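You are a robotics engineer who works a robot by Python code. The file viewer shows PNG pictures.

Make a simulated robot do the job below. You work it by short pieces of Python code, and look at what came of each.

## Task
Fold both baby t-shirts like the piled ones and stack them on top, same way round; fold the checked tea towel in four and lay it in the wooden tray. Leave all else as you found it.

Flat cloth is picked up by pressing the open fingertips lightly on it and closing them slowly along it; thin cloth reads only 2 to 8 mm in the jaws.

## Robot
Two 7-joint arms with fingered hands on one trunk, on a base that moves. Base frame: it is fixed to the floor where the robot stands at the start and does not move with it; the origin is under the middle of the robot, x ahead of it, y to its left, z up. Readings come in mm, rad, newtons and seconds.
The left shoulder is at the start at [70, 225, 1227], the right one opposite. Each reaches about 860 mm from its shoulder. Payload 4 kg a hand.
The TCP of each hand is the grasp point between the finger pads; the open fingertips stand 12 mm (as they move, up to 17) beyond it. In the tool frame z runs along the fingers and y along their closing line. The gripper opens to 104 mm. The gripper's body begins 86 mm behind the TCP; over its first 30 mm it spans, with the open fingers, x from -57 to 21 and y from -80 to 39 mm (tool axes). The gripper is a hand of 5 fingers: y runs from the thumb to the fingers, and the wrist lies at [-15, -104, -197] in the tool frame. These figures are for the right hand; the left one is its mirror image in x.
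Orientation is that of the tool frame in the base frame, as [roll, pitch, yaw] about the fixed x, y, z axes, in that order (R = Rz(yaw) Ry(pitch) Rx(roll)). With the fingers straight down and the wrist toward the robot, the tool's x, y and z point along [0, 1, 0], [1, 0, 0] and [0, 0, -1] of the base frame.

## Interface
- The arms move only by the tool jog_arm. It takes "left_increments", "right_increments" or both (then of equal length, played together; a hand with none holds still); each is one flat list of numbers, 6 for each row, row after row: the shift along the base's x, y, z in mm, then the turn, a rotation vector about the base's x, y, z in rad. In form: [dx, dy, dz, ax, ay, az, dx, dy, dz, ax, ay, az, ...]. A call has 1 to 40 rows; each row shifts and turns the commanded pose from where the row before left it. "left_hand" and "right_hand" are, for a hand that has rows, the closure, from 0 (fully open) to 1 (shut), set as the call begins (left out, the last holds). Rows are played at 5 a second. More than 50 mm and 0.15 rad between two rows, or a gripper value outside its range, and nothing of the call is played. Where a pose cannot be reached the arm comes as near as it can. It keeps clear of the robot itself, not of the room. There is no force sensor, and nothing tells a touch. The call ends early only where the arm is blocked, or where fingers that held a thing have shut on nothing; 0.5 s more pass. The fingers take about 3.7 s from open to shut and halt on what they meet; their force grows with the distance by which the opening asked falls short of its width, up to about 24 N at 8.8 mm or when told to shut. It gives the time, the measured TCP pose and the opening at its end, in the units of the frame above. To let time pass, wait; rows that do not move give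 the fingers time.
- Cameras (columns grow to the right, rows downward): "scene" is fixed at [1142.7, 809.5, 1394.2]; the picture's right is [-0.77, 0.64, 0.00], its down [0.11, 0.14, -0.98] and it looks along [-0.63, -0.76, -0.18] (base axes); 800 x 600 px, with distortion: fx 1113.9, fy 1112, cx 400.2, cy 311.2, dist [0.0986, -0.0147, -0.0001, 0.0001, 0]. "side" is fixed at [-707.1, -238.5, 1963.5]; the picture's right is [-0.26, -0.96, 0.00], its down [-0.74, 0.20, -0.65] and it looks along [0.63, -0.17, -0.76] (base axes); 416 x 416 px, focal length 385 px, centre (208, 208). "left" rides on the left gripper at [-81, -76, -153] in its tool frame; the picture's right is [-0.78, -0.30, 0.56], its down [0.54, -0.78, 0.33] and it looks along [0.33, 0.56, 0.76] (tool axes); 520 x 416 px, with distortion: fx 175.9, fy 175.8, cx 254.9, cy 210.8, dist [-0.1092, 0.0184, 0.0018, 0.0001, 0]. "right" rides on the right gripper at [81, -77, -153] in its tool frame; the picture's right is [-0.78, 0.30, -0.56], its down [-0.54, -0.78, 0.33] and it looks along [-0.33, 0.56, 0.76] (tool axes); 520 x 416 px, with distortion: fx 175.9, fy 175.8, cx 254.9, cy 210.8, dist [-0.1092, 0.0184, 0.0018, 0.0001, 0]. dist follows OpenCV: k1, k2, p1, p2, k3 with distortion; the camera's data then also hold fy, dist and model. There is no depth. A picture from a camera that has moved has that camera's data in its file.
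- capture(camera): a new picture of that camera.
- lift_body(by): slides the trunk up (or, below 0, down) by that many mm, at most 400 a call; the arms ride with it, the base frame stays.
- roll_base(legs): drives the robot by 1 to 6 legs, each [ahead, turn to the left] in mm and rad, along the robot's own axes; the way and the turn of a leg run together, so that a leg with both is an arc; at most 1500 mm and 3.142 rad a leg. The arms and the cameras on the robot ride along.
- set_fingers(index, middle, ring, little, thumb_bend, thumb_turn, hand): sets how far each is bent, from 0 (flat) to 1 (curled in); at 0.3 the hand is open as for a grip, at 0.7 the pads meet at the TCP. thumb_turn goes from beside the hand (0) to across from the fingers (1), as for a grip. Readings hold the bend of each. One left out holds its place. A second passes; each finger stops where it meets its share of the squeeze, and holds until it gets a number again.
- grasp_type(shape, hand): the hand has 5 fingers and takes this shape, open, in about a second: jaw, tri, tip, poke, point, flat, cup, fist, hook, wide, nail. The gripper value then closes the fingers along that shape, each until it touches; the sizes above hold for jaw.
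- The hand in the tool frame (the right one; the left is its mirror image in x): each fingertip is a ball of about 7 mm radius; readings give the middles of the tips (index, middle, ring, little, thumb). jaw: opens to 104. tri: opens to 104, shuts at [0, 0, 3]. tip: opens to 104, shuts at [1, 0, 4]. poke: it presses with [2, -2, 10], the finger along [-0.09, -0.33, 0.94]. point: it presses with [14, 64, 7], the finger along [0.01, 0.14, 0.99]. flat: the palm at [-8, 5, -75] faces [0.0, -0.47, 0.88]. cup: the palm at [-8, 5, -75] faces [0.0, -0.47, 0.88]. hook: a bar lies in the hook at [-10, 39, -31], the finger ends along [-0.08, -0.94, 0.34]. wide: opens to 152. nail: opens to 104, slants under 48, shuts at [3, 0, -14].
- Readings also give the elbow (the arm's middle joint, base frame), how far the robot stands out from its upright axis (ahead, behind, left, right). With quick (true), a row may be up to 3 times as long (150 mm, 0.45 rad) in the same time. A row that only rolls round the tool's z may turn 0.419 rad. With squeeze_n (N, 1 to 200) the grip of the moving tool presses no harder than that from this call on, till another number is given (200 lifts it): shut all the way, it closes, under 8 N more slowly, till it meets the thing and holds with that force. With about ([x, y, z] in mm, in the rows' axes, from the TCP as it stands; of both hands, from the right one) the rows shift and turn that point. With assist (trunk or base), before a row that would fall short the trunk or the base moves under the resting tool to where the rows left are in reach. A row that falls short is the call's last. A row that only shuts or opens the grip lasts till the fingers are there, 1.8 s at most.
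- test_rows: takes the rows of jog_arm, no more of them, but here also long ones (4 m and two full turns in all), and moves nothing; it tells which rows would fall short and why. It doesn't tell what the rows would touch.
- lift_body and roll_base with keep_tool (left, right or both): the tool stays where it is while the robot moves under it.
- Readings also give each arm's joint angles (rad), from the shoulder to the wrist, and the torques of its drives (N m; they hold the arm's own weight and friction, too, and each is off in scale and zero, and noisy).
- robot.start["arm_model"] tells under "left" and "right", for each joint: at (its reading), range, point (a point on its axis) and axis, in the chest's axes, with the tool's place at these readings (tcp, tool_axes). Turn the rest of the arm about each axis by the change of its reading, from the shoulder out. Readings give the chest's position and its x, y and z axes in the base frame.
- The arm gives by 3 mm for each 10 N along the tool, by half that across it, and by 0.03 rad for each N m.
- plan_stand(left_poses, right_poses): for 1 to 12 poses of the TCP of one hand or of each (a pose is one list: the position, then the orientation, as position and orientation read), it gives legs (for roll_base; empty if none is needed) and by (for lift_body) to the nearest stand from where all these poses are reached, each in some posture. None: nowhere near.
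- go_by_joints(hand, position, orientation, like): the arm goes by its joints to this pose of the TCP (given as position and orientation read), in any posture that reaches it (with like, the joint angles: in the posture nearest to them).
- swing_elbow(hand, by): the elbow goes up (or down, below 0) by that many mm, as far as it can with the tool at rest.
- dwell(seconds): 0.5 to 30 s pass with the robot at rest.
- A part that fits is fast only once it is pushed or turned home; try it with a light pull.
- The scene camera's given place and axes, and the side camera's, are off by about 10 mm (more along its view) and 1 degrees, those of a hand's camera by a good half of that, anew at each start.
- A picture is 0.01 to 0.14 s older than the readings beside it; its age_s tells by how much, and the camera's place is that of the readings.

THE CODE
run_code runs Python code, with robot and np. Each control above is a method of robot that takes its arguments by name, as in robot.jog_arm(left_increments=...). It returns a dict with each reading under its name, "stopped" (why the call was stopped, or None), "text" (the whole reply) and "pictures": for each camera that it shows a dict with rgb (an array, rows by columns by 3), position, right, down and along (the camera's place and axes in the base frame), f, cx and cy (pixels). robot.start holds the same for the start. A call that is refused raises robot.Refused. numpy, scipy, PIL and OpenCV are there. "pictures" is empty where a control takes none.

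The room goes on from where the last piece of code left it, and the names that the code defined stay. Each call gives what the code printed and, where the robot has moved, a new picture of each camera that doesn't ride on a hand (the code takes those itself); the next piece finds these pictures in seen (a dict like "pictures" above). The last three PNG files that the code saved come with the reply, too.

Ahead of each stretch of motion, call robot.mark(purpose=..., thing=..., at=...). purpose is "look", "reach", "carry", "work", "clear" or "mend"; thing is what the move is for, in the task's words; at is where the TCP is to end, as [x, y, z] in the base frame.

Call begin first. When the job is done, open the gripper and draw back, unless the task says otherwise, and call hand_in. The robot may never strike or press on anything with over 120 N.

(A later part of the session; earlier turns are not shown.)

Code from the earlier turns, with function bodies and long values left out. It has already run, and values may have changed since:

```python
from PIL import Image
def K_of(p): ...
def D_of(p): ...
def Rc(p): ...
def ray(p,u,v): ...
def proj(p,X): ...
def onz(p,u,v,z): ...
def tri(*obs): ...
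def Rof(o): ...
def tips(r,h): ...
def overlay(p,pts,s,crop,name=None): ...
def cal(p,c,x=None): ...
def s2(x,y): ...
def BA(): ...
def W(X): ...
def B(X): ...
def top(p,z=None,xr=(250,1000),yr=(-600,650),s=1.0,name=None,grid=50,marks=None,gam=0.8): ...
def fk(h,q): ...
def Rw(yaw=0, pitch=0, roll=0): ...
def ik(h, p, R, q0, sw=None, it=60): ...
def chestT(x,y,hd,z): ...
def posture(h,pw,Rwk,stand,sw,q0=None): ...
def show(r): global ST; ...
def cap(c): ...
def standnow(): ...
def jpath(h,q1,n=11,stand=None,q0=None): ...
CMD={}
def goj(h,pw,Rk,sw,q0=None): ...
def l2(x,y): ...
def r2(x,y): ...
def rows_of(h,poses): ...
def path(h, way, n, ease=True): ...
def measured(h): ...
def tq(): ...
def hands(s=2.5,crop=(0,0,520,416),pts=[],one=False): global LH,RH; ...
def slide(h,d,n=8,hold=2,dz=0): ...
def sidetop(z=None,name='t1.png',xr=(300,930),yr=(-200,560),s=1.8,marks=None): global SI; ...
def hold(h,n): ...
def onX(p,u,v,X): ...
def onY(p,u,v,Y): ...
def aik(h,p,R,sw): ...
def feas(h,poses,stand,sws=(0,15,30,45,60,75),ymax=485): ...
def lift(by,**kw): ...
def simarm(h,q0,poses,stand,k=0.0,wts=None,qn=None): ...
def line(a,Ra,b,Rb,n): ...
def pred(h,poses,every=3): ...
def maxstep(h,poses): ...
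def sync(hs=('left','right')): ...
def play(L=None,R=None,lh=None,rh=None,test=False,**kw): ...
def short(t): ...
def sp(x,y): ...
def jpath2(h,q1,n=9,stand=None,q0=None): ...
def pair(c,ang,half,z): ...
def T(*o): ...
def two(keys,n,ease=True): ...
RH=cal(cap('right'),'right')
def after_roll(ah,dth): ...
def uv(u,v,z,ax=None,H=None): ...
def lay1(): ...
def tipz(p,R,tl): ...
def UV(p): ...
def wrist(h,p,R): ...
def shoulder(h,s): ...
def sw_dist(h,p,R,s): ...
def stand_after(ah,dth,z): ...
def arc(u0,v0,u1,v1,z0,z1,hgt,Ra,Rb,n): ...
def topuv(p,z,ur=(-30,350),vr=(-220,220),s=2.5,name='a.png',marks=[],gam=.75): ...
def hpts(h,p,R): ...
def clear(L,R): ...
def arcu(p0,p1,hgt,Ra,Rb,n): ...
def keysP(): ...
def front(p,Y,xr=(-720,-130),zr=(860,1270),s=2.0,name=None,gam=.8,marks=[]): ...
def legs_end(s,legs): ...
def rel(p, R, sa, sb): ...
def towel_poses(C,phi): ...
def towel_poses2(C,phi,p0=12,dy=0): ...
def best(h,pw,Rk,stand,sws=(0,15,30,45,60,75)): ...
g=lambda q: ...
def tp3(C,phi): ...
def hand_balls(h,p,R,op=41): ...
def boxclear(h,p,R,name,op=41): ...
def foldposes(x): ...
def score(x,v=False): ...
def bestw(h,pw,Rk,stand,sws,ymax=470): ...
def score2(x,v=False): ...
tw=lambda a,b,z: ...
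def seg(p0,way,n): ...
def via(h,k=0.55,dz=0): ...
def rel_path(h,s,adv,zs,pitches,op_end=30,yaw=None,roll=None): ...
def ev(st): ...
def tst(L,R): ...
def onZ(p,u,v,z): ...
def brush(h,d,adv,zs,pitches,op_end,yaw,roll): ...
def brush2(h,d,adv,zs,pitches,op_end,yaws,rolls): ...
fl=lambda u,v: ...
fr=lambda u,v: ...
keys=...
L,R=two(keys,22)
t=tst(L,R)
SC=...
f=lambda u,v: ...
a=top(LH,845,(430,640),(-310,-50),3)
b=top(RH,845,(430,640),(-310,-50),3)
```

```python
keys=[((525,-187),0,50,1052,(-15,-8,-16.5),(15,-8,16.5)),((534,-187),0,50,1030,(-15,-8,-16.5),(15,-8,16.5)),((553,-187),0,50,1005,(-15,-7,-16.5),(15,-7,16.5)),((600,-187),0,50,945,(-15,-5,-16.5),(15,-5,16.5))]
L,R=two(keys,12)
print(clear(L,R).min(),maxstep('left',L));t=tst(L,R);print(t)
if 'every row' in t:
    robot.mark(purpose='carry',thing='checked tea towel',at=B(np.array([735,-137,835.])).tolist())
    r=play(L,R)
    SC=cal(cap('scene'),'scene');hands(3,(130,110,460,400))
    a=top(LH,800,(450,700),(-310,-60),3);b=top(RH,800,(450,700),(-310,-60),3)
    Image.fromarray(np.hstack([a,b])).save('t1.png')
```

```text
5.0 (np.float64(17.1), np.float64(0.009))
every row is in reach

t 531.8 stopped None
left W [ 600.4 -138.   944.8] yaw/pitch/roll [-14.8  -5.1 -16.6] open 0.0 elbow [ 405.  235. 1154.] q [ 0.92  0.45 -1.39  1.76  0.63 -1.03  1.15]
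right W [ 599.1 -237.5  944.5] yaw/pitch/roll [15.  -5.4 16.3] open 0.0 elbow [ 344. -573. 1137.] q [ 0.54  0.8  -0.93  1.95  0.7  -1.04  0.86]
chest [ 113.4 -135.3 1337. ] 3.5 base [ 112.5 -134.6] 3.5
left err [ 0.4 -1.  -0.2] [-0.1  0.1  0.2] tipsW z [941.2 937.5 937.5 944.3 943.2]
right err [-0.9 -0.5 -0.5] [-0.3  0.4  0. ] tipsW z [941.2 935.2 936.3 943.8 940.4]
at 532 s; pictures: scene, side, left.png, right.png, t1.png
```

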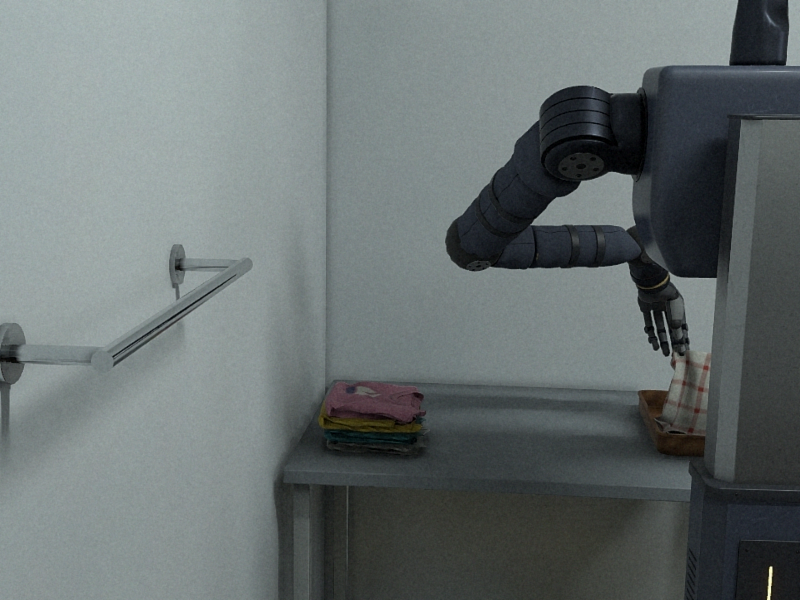

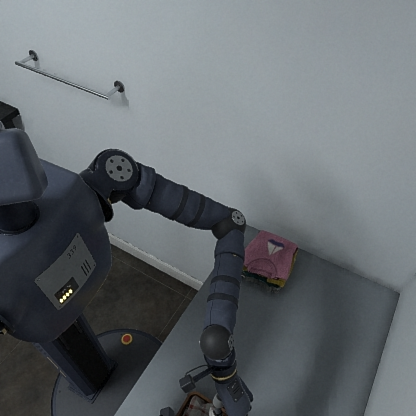

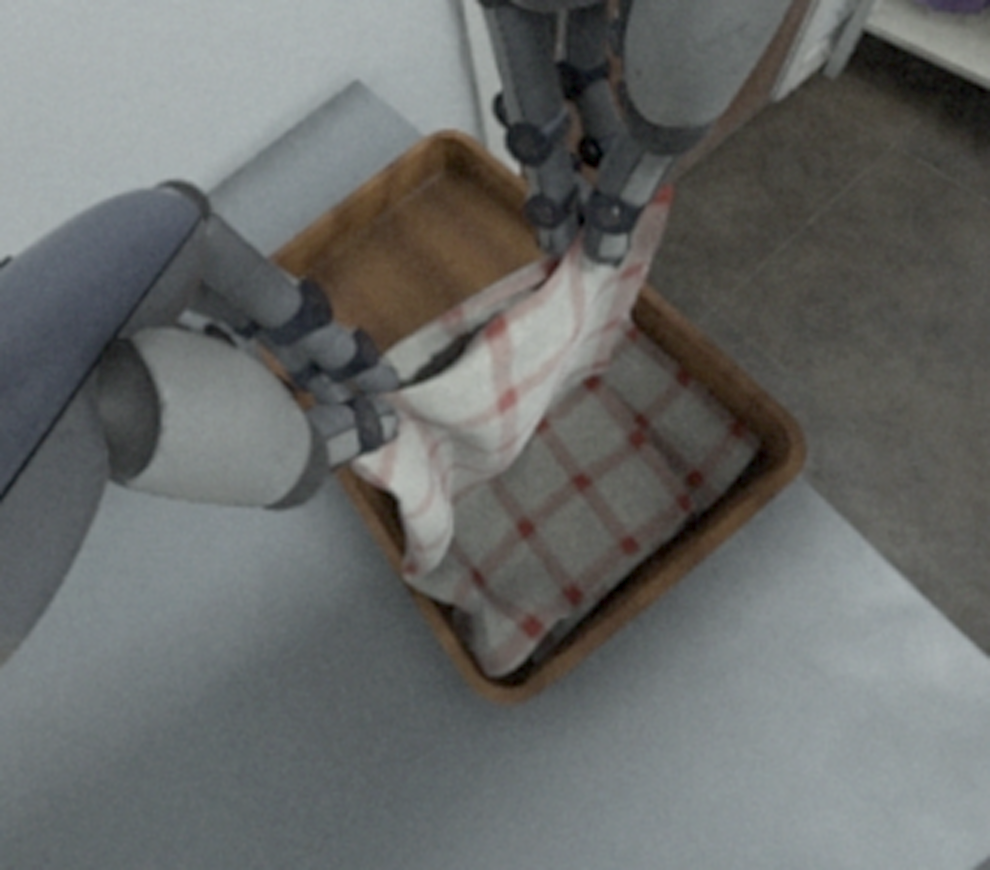

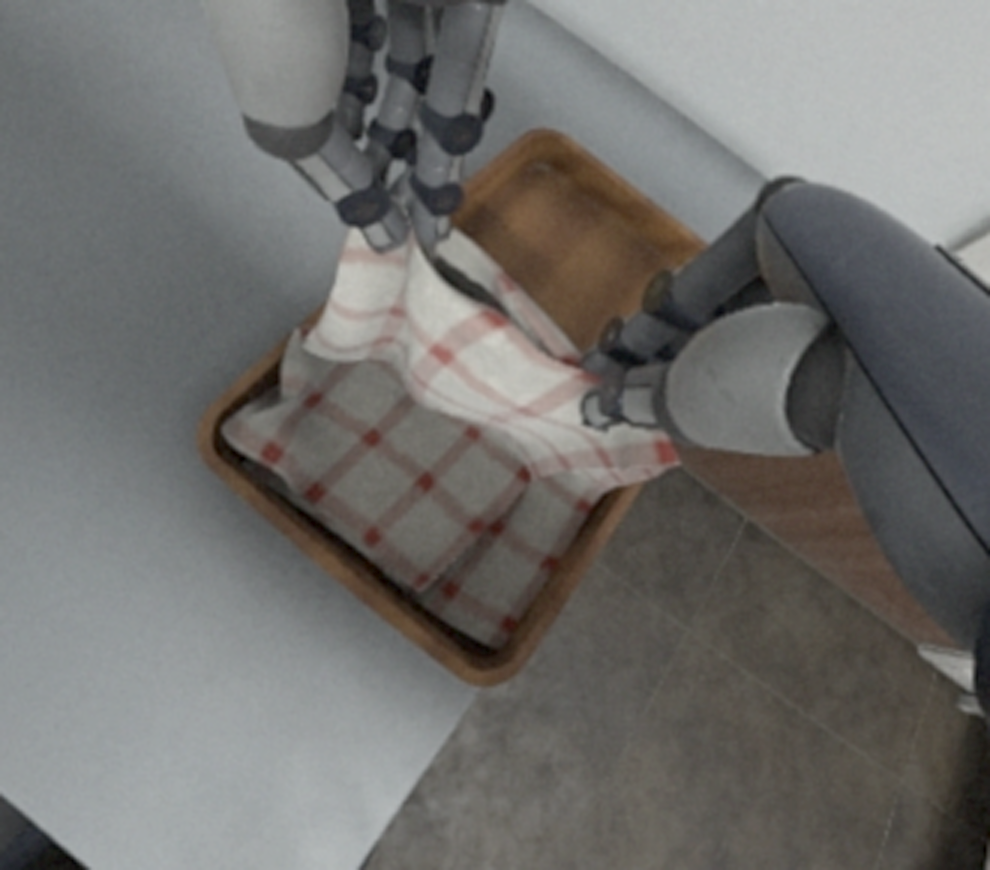

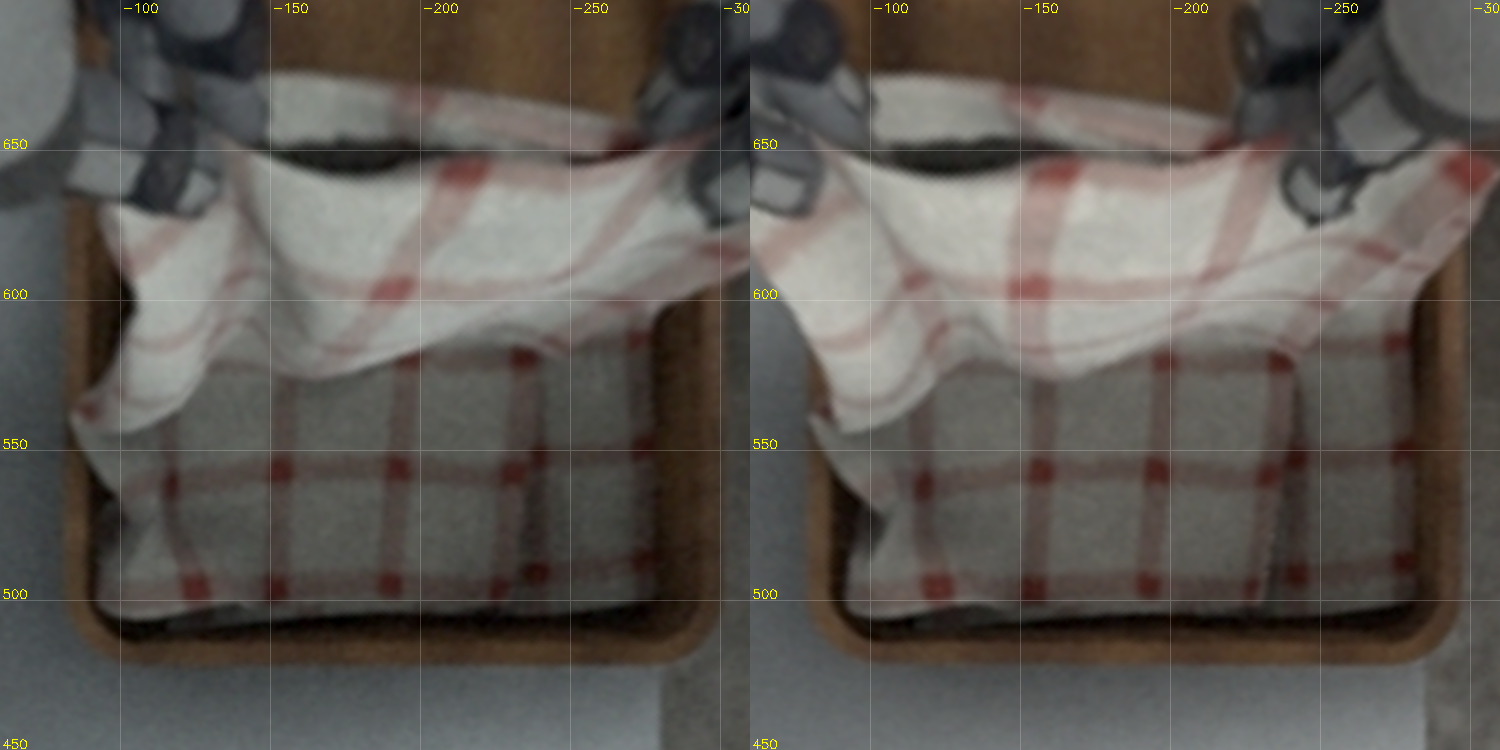

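```python
keys=[((665,-187),0,50,888,(-15,-3,-16.5),(15,-3,16.5)),((728,-187),0,50,836,(-15,-2,-16.5),(15,-2,16.5))]
L,R=two(keys,10)
print(clear(L,R).min(),maxstep('left',L));t=tst(L,R);print(t)
if 'every row' in t:
    robot.mark(purpose='carry',thing='checked tea towel',at=B(L[-1][0]).tolist())
    r=play(L,R)
    SC=cal(cap('scene'),'scene');hands(2)
    a=top(LH,800,(520,800),(-310,-60),3);b=top(RH,800,(520,800),(-310,-60),3)
    Image.fromarray(np.hstack([a,b])).save('t1.png')
```

```text
10.0 (np.float64(20.8), np.float64(0.008))
every row is in reach

t 535.2 stopped None
left W [ 728.1 -137.6  836. ] yaw/pitch/roll [-14.8  -1.9 -16.6] open 0.0 elbow [ 432.  143. 1142.] q [ 0.93  0.16 -1.45  0.93  0.89 -0.56  0.72]
right W [ 727.9 -237.9  835.4] yaw/pitch/roll [15.  -2.1 16.6] open 0.0 elbow [ 398. -488. 1111.] q [ 0.67  0.51 -1.    1.19  0.88 -0.67  0.43]
chest [ 113.3 -135.5 1336.4] 3.5 base [ 112.5 -134.6] 3.5
left err [ 0.1 -0.6  0. ] [-0.1 -0.1  0.2] tipsW z [832.7 829.  828.6 835.6 833.9]
right err [-0.1 -0.9 -0.6] [0.1 0.1 0. ] tipsW z [832.6 826.5 827.  834.5 830.9]
at 535 s; pictures: scene, side, left.png, right.png, t1.png
```

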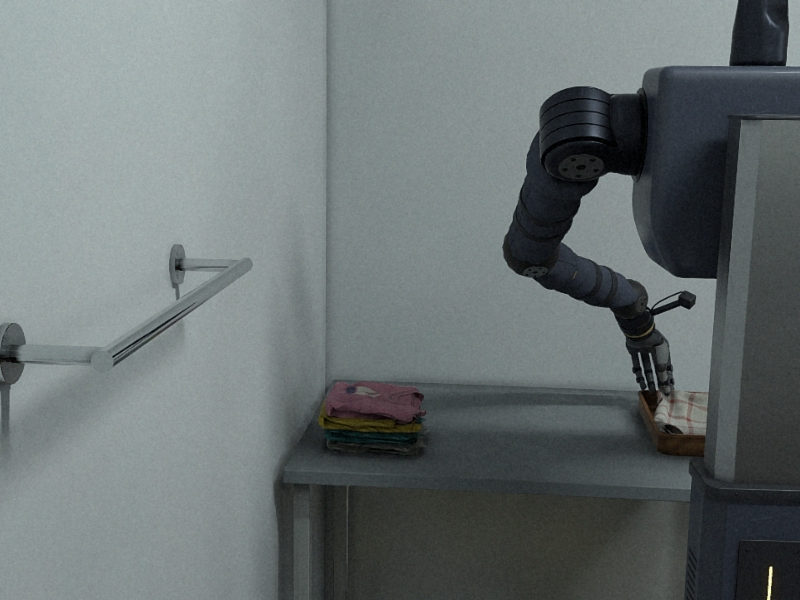

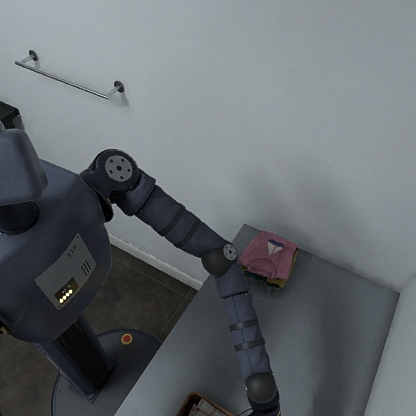

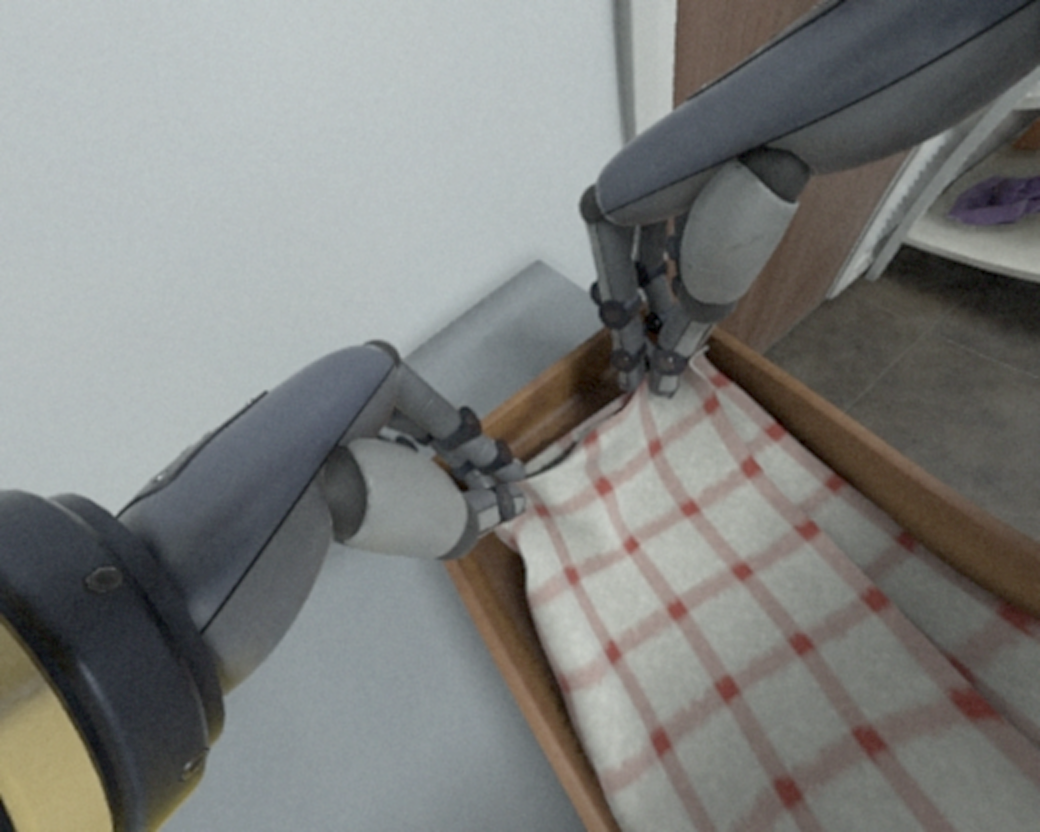

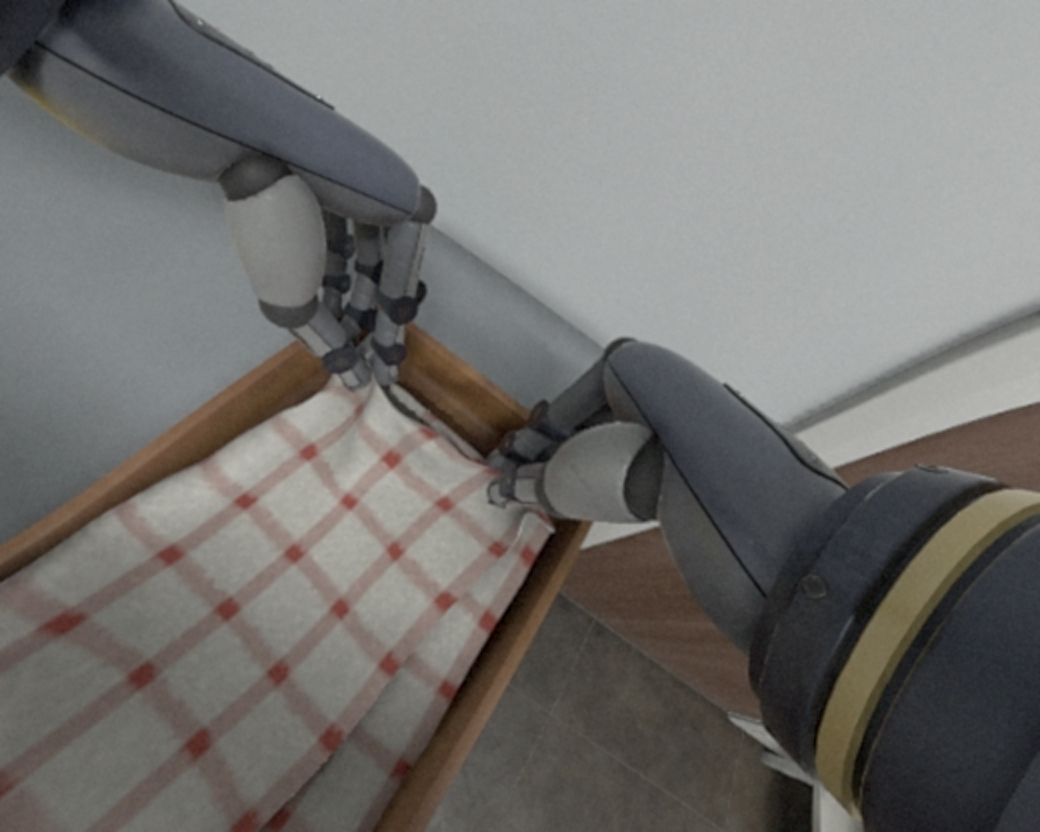

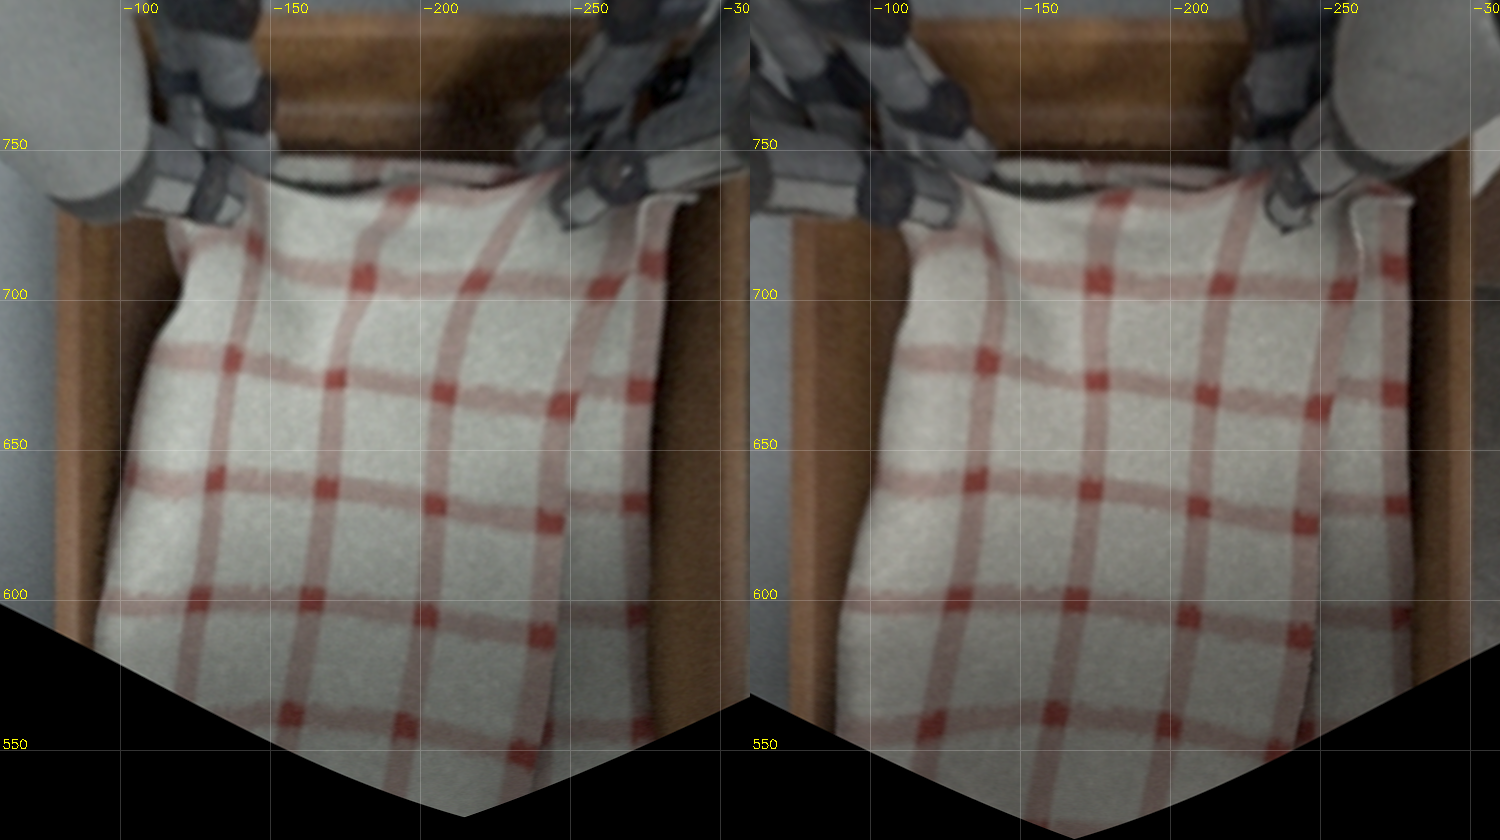

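```python
def step(h,s):
    p,R_=CMD[h]
    o=[(p+[k,0,dz],Rw(-s*15,pt,-s*16.5)) for k,dz,pt in((1,0,-1.5),(3,0,-.5),(5,.5,1),(7,1,2),(9,2,3),(10,4,4),(9,14,4))]
    return o+seg(o[-1],[(p+[-10,s*6,80],Rw(-s*13,3,-s*16)),(p+[-70,s*22,135],Rw(-s*10,0,-s*14))],8)
L=step('left',1);R=step('right',-1)
print(clear(L,R).min(),maxstep('left',L));t=tst(L,R);print(t)
if 'every row' in t:
    robot.mark(purpose='clear',thing='checked tea towel',at=B(L[-1][0]).tolist())
    r=play(L,R,lh=.68,rh=.68)
    SC=cal(cap('scene'),'scene');hands(3,(130,110,500,416))
    a=top(LH,800,(460,800),(-310,-60),3);b=top(RH,800,(460,800),(-310,-60),3)
    Image.fromarray(np.hstack([a,b])).save('t1.png')
```

```text
16.0 (np.float64(22.2), np.float64(0.026))
every row is in reach

t 539.3 stopped None
left W [ 658.1 -115.2  970.4] yaw/pitch/roll [-10.    0.2 -14.1] open 34.6 elbow [ 413.  235. 1164.] q [ 0.96  0.45 -1.33  1.7   0.58 -1.04  1.14]
right W [ 657.4 -259.2  971.5] yaw/pitch/roll [ 9.7  0.1 14.2] open 34.2 elbow [ 356. -568. 1140.] q [ 0.58  0.78 -0.86  1.88  0.65 -1.04  0.86]
chest [ 113.2 -135.3 1336.5] 3.5 base [ 112.5 -134.6] 3.5
left err [ 0.1 -0.2 -0.6] [-0.1 -0.2 -0. ] tipsW z [967.9 963.5 963.8 971.9 966.9]
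right err [-0.6 -0.2  0.5] [ 0.2 -0.1 -0.3] tipsW z [969.5 964.8 965.5 974.  969.2]
at 539 s; pictures: scene, side, left.png, right.png, t1.png
```

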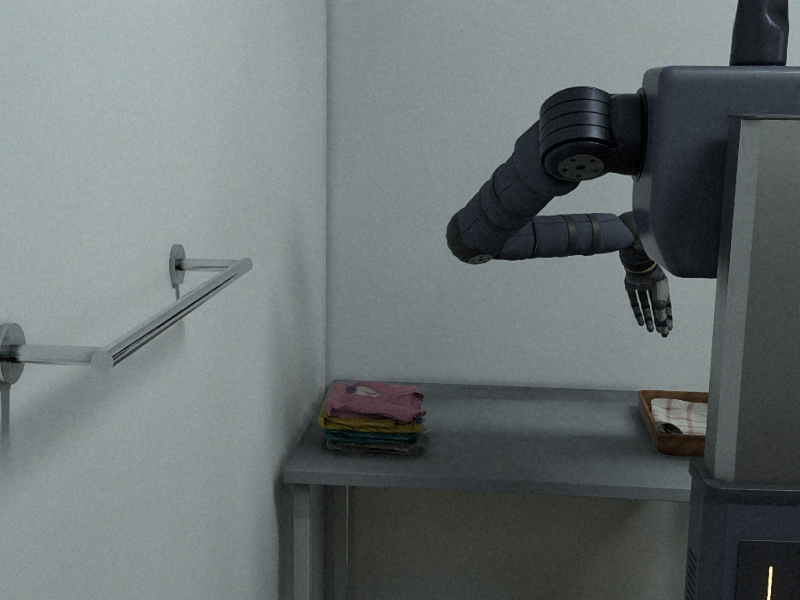

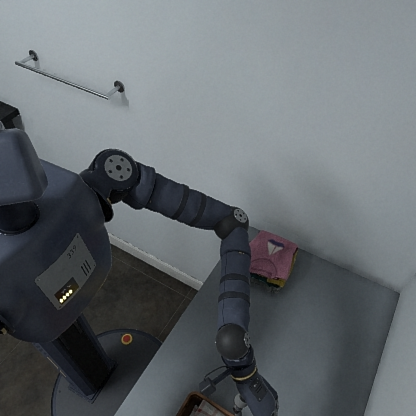

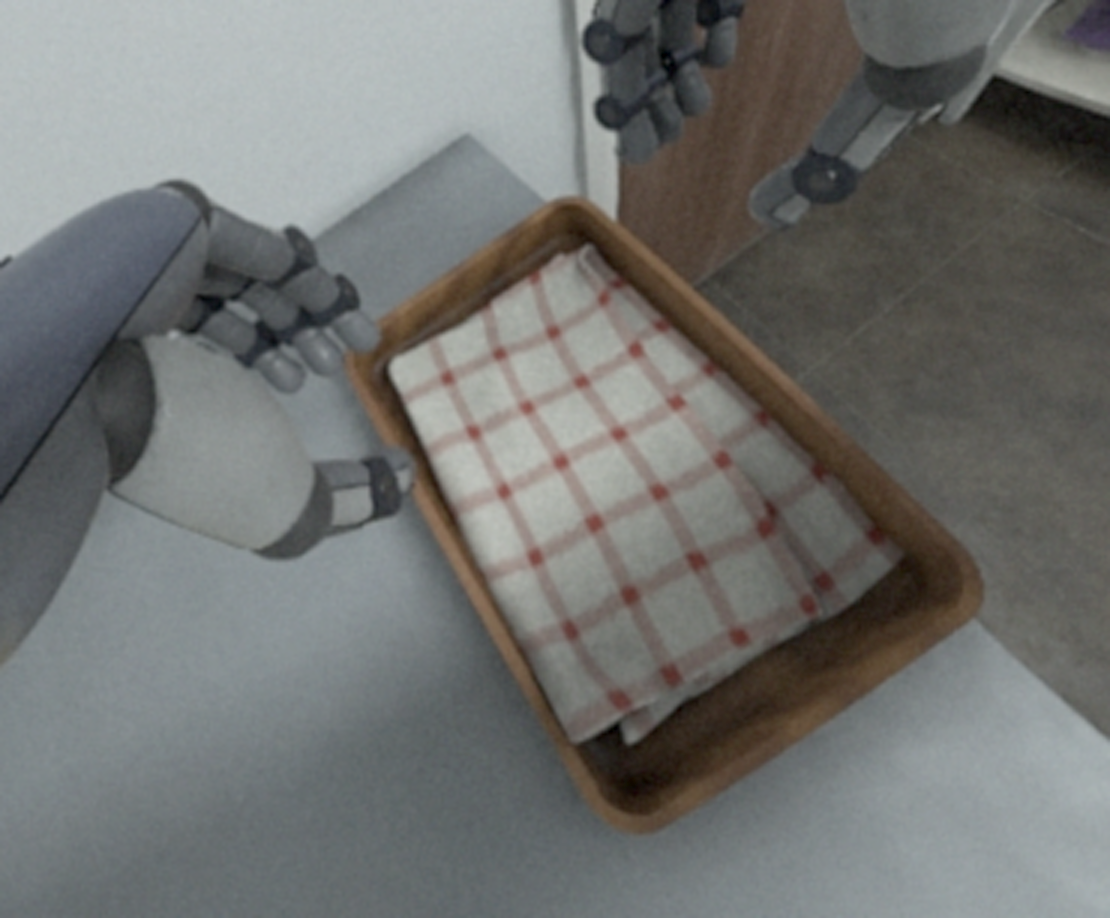

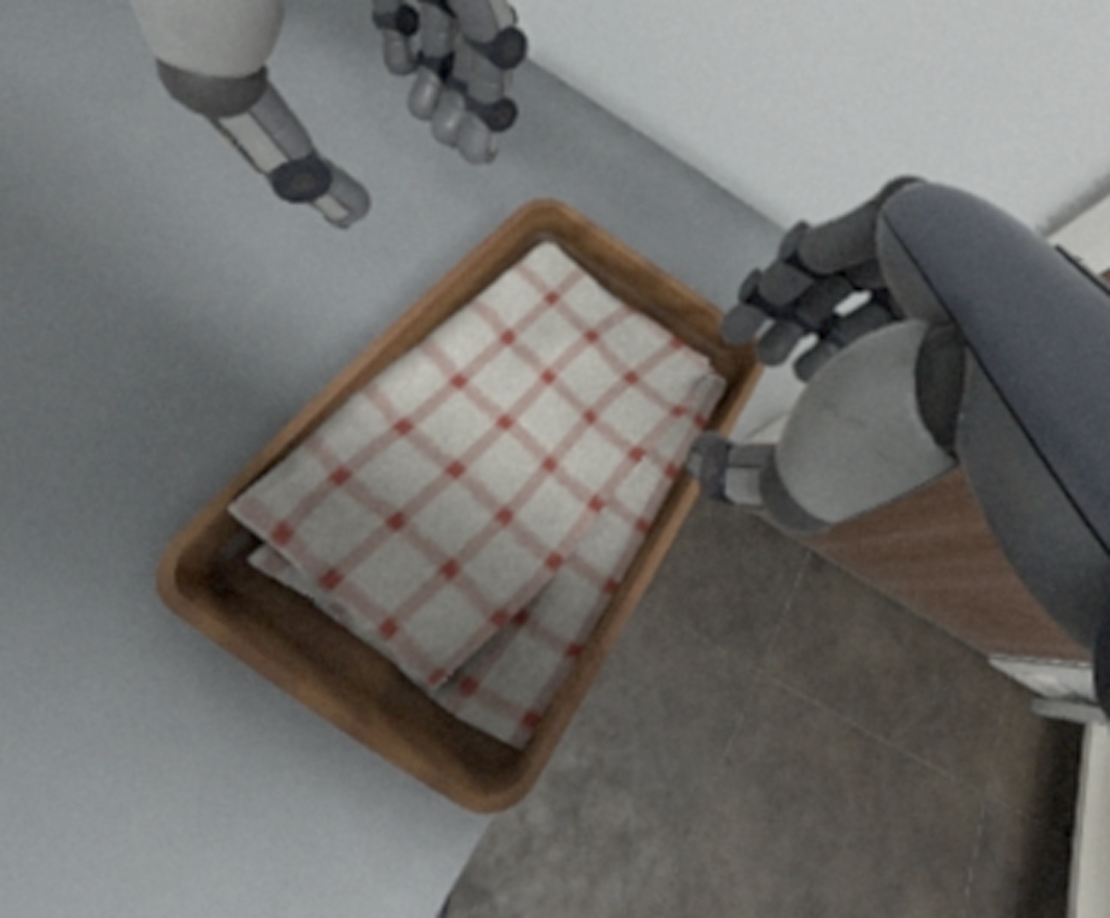

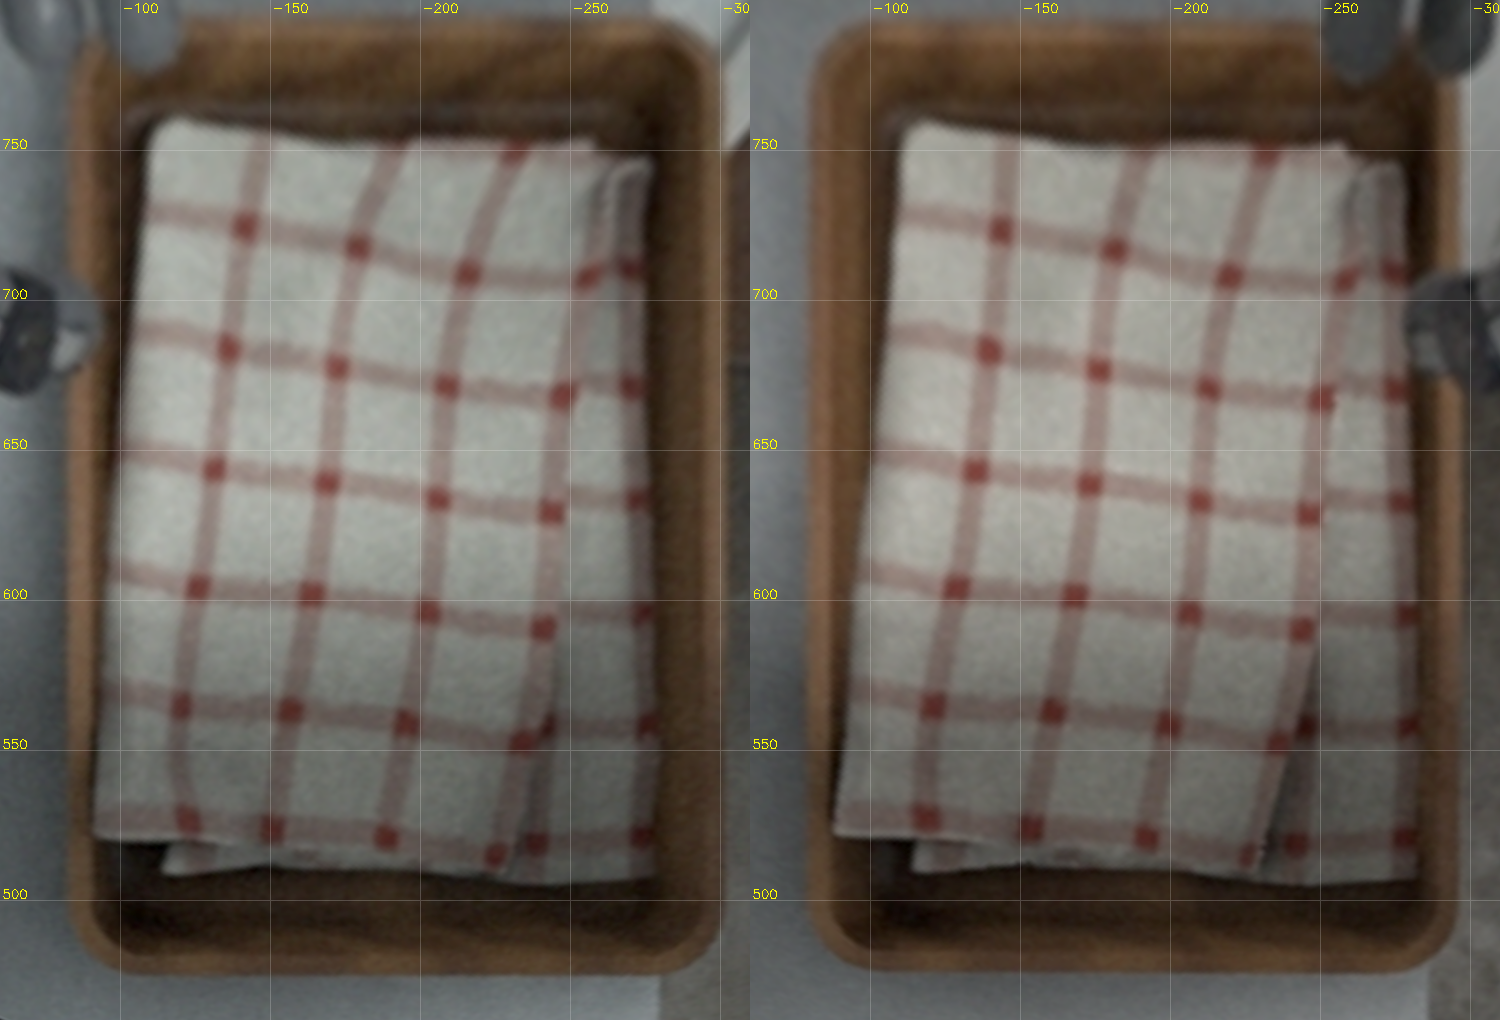

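```python
fl=lambda u,v:(130+u/3-.5,110+v/3-.5);fr=lambda u,v:(10+u/3-.5,110+v/3-.5)
for nm,a,b in [('outer hem c1',(808,604),(437,678)),('outer r5 c1',(766,526),(499,620)),('outer r4 c1',(723,459),(555,562)),('outer r3 c1',(677,402),(596,504)),('outer hem c2',(739,637),(389,628)),('outer r5 c2',(698,560),(451,569)),('outer hem c3',(671,675),(330,580)),('outer hem c4',(620,699),(282,535)),('outer r5 c4',(571,630),(340,476)),('inner hem c2',(824,582),(468,687)),('inner hem c1',(876,536),(531,719)),('inner r5 c1',(821,471),(575,650)),('outer corner',(819,613),(433,688)),('loop',(573,741),(231,509)),('inner loop',(628,743),(252,561))]:
    print(nm,T((LH,*fl(*a)),(RH,*fr(*b))))
overlay(SC,[],12,(635,380,715,460),'scene.png')
a=overlay(LH,[],8,(300,250,450,370));b=overlay(RH,[],8,(75,260,225,380));Image.fromarray(a).save('left.png');Image.fromarray(b).save('right.png')
```

```text
outer hem c1 (array([ 514.2, -226.3,  796. ]), [0.5, 0.5])
outer r5 c1 (array([ 551.9, -236.3,  795.1]), [0.9, 0.9])
outer r4 c1 (array([ 591. , -244.7,  789.5]), [0.4, 0.4])
outer r3 c1 (array([ 630.2, -246.3,  793.1]), [0.4, 0.4])
outer hem c2 (array([ 518.8, -190.4,  787. ]), [0.1, 0.1])
outer r5 c2 (array([ 558.1, -198.4,  786.4]), [0.2, 0.2])
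outer hem c3 (array([ 522. , -150.7,  789.9]), [0.1, 0.1])
outer hem c4 (array([ 529.2, -123.9,  814.5]), [0.1, 0.1])
outer r5 c4 (array([ 564.8, -120.8,  800.2]), [0.0, 0.0])
inner hem c2 (array([ 516.4, -242.2,  787.2]), [0.1, 0.1])
inner hem c1 (array([ 518.5, -279.7,  784.7]), [0.1, 0.1])
inner r5 c1 (array([ 557.8, -280.6,  790.2]), [0.2, 0.2])
outer corner (array([ 509.3, -227.5,  796.7]), [0.0, 0.0])
loop (array([524. , -93.4, 808.8]), [0.1, 0.1])
inner loop (array([ 509. , -114.2,  794. ]), [0.4, 0.4])
at 539 s; pictures: scene.png, left.png, right.png
```

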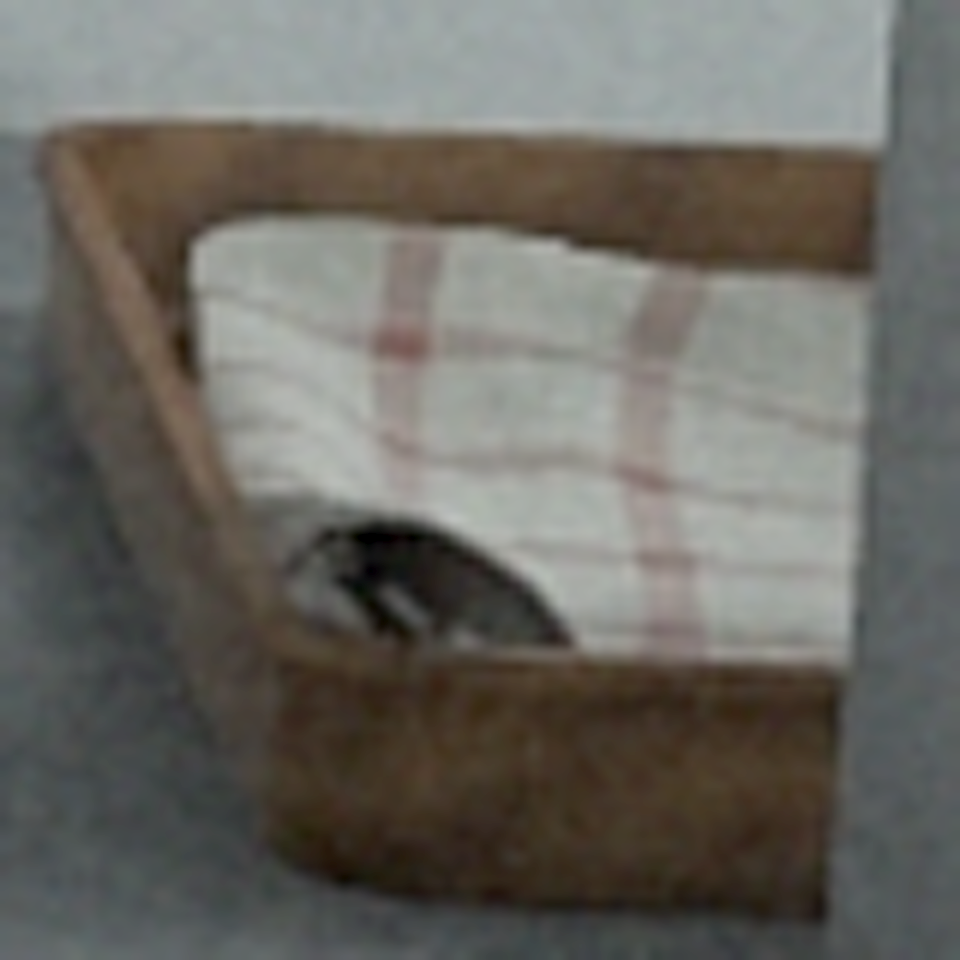

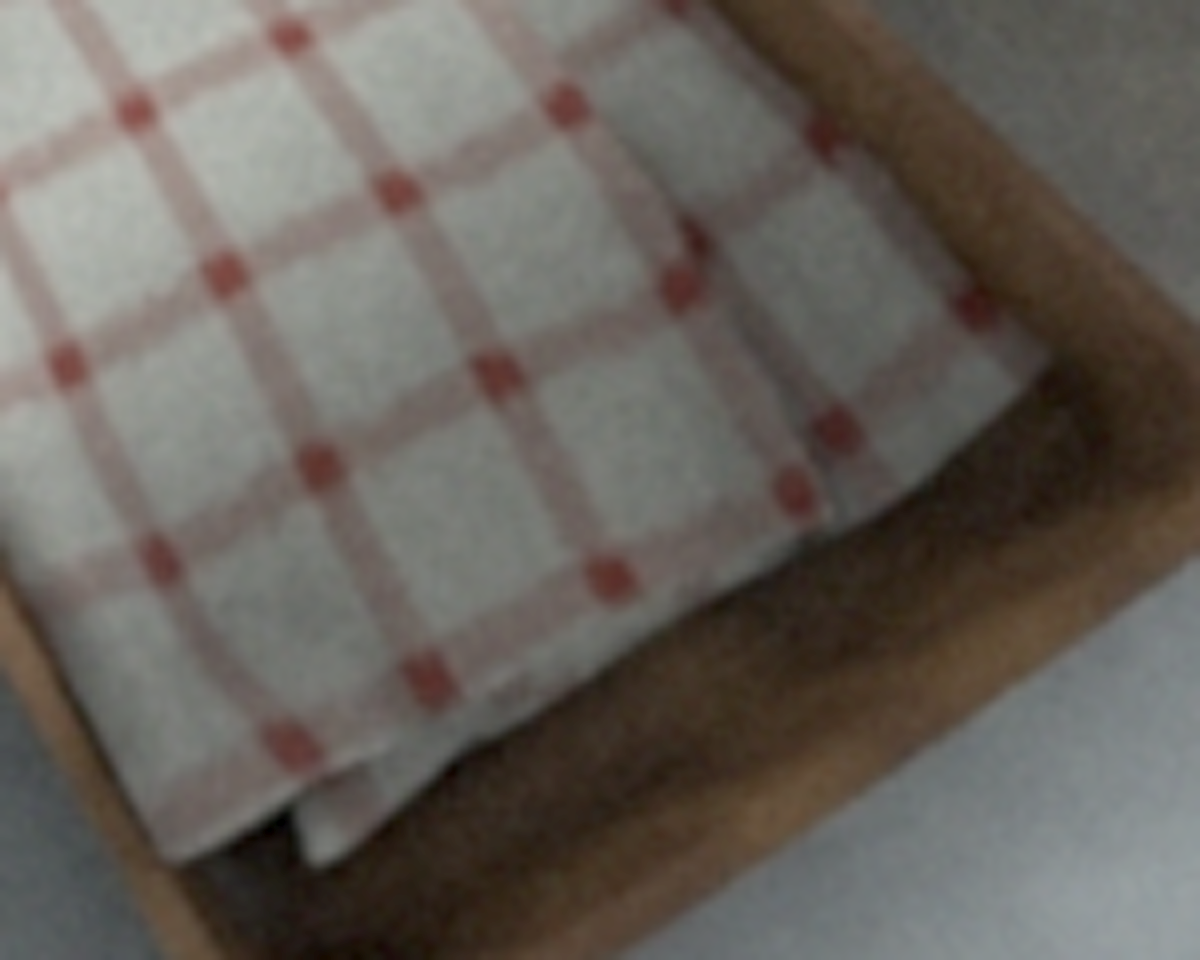

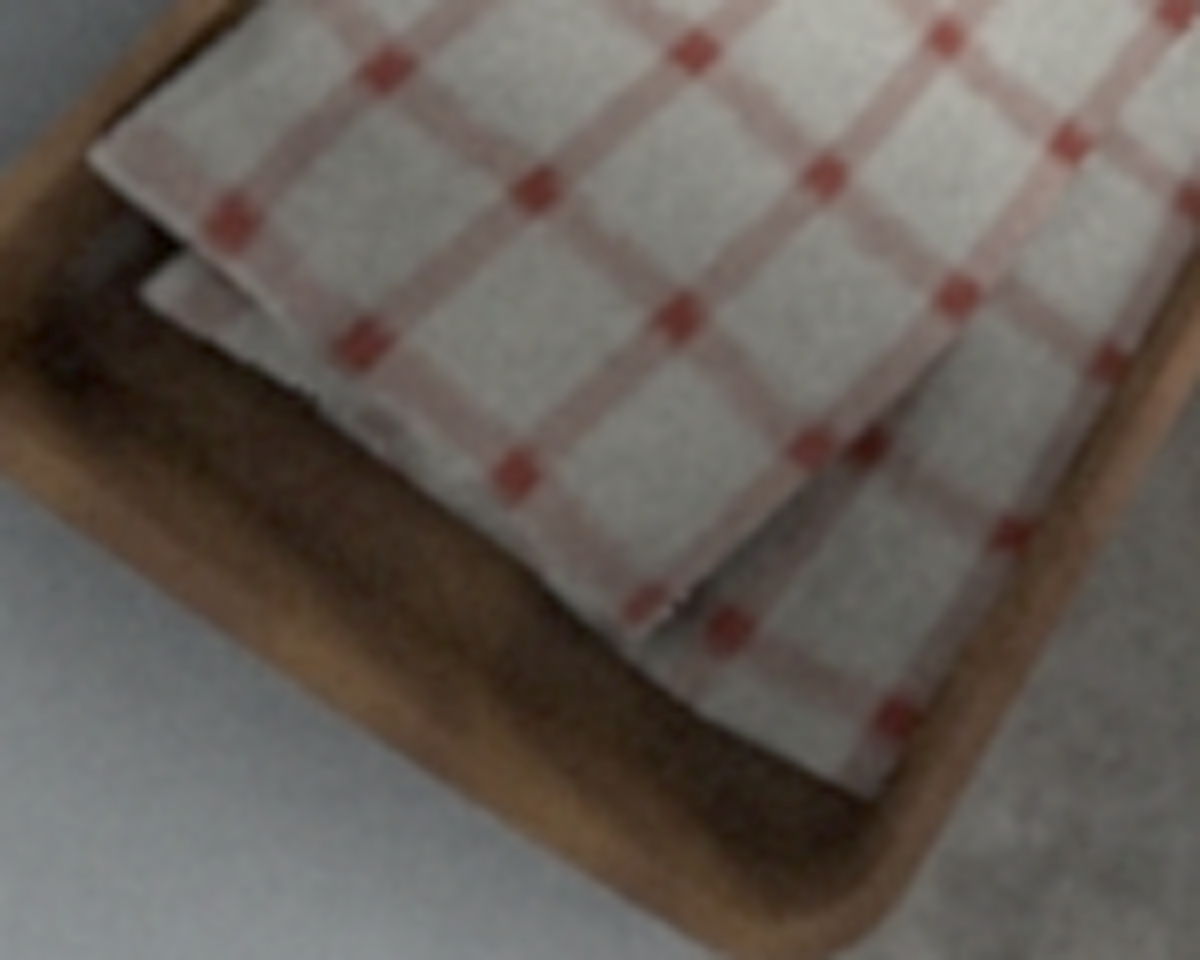

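```python
G=np.array([532,-228,805.5]);RG=Rw(-92,1,0)
L=path('left',[((590,-165,925),Rw(-50,2,-8)),(G+[0,0,45],Rw(-88,1,-1)),(G+[0,0,14],RG)],15)
R=path('right',[((625,-375,965),Rw(40,4,12))],10);R+=[R[-1]]*5
L2=seg(L[-1],[(G,RG)],3)+seg((G,RG),[(G+[0,18,0],RG)],3)+seg((G+[0,18,0],RG),[(G+[0,-10,6],RG)],3)
print(clear(L,R),maxstep('left',L),maxstep('right',R));pred('left',L+L2,4);pred('right',R,8)
t=tst(L+L2,R+[R[-1]]*9);print(t)
c,rr=hand_balls('left',G,RG,35);m=c[:,2]-rr<823;print((c[m,1]-rr[m]).min(),(c[m,0]-rr[m]).min())
```

```text
[ 42.  58.  78. 100. 117. 118. 118. 118. 115. 111. 104. 103. 107. 113. 119.] (np.float64(22.6), np.float64(0.123)) (np.float64(15.0), np.float64(0.065))
    left 3 [ 626. -136.  953.] E [ 415.  239. 1170.] [ 0.98  0.46 -1.43  1.7   0.7  -0.88  0.85]
    left 7 [ 580. -174.  917.] E [ 431.  218. 1178.] [ 1.04  0.39 -1.61  1.62  0.95 -0.68  0.36]
    left 11 [ 535. -224.  870.] E [ 449.  163. 1176.] [ 1.07  0.22 -1.78  1.46  1.27 -0.57 -0.21]
    left 15 [ 532. -228.  815.] E [ 439.  133. 1150.] [ 0.98  0.13 -1.79  1.23  1.53 -0.55 -0.7 ]
    left 19 [ 532. -215.  806.] E [ 435.  141. 1146.] [ 0.96  0.15 -1.79  1.22  1.55 -0.55 -0.75]
    left 23 [ 532. -238.  812.] E [ 438.  123. 1147.] [ 0.97  0.1  -1.79  1.19  1.53 -0.55 -0.71]
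    right 7 [ 630. -357.  966.] E [ 313. -637. 1207.] [ 0.58  1.11 -0.9   1.79  1.38 -0.7  -0.05]
    right 14 [ 625. -375.  965.] E [ 307. -642. 1214.] [ 0.56  1.14 -0.89  1.75  1.54 -0.71 -0.27]
every row is in reach

-275.4517609145262 516.6399841592236
at 539 s; pictures: scene, side
```

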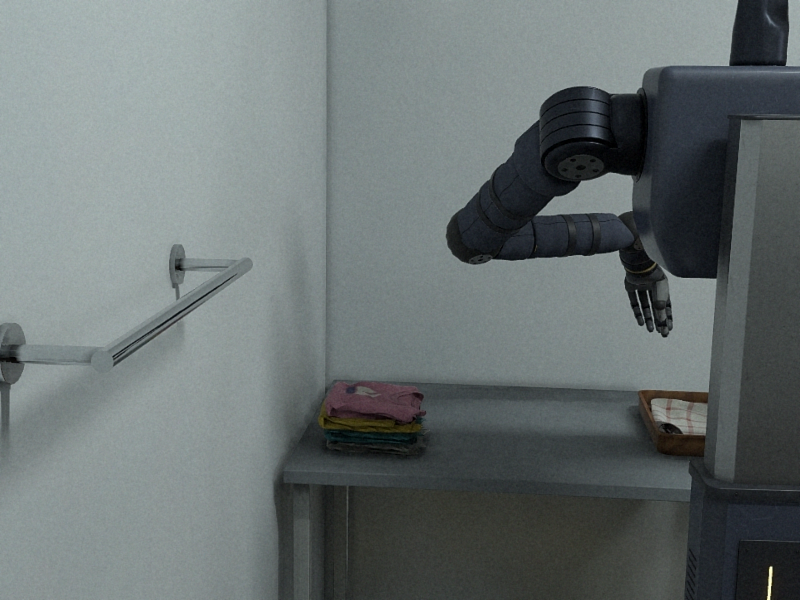

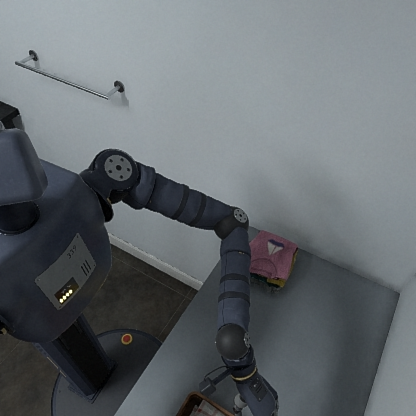

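```python
robot.mark(purpose='mend',thing='checked tea towel',at=B(G).tolist())
r=play(L,R)
print(W(tips(r,'left')).round(1))
SC=cal(cap('scene'),'scene');LH,RH=cal(cap('left'),'left'),cal(cap('right'),'right')
print(proj(RH,B(G)),proj(LH,B(G)))
u0,v0=proj(RH,B(G))[0].astype(int);cR=(max(u0-70,0),max(v0-70,0),max(u0-70,0)+140,max(v0-70,0)+140);cL=(180,160,320,300)
overlay(LH,[],8,cL,'left.png');overlay(RH,[],8,cR,'right.png');print(cR)
```

```text
t 542.8 stopped None
left W [ 532.2 -228.3  818.9] yaw/pitch/roll [-91.9   1.   -0.3] open 34.6 elbow [ 438.  135. 1150.] q [ 0.98  0.13 -1.77  1.24  1.51 -0.57 -0.7 ]
right W [ 624.7 -375.4  965.3] yaw/pitch/roll [39.9  4.2 12. ] open 34.2 elbow [ 306. -643. 1216.] q [ 0.56  1.14 -0.89  1.75  1.54 -0.7  -0.27]
chest [ 113.3 -135.7 1337.3] 3.5 base [ 112.5 -134.6] 3.5
left err [ 0.2 -0.3 -0.6] [0.  0.3 0.1] tipsW z [815.1 814.7 819.1 831.1 815.2]
right err [-0.3 -0.4  0.3] [ 0.1 -0.1 -0.1] tipsW z [964.7 960.7 962.1 971.3 961.2]
[[ 524.7 -252.1  815.1]
 [ 541.7 -253.8  814.7]
 [ 558.5 -252.9  819.1]
 [ 573.2 -255.   831.1]
 [ 533.9 -203.2  815.2]]
[[135.704 217.568]] [[258.804 245.302]]
(np.int64(65), np.int64(147), np.int64(205), np.int64(287))
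at 543 s; pictures: scene, side, left.png, right.png
```

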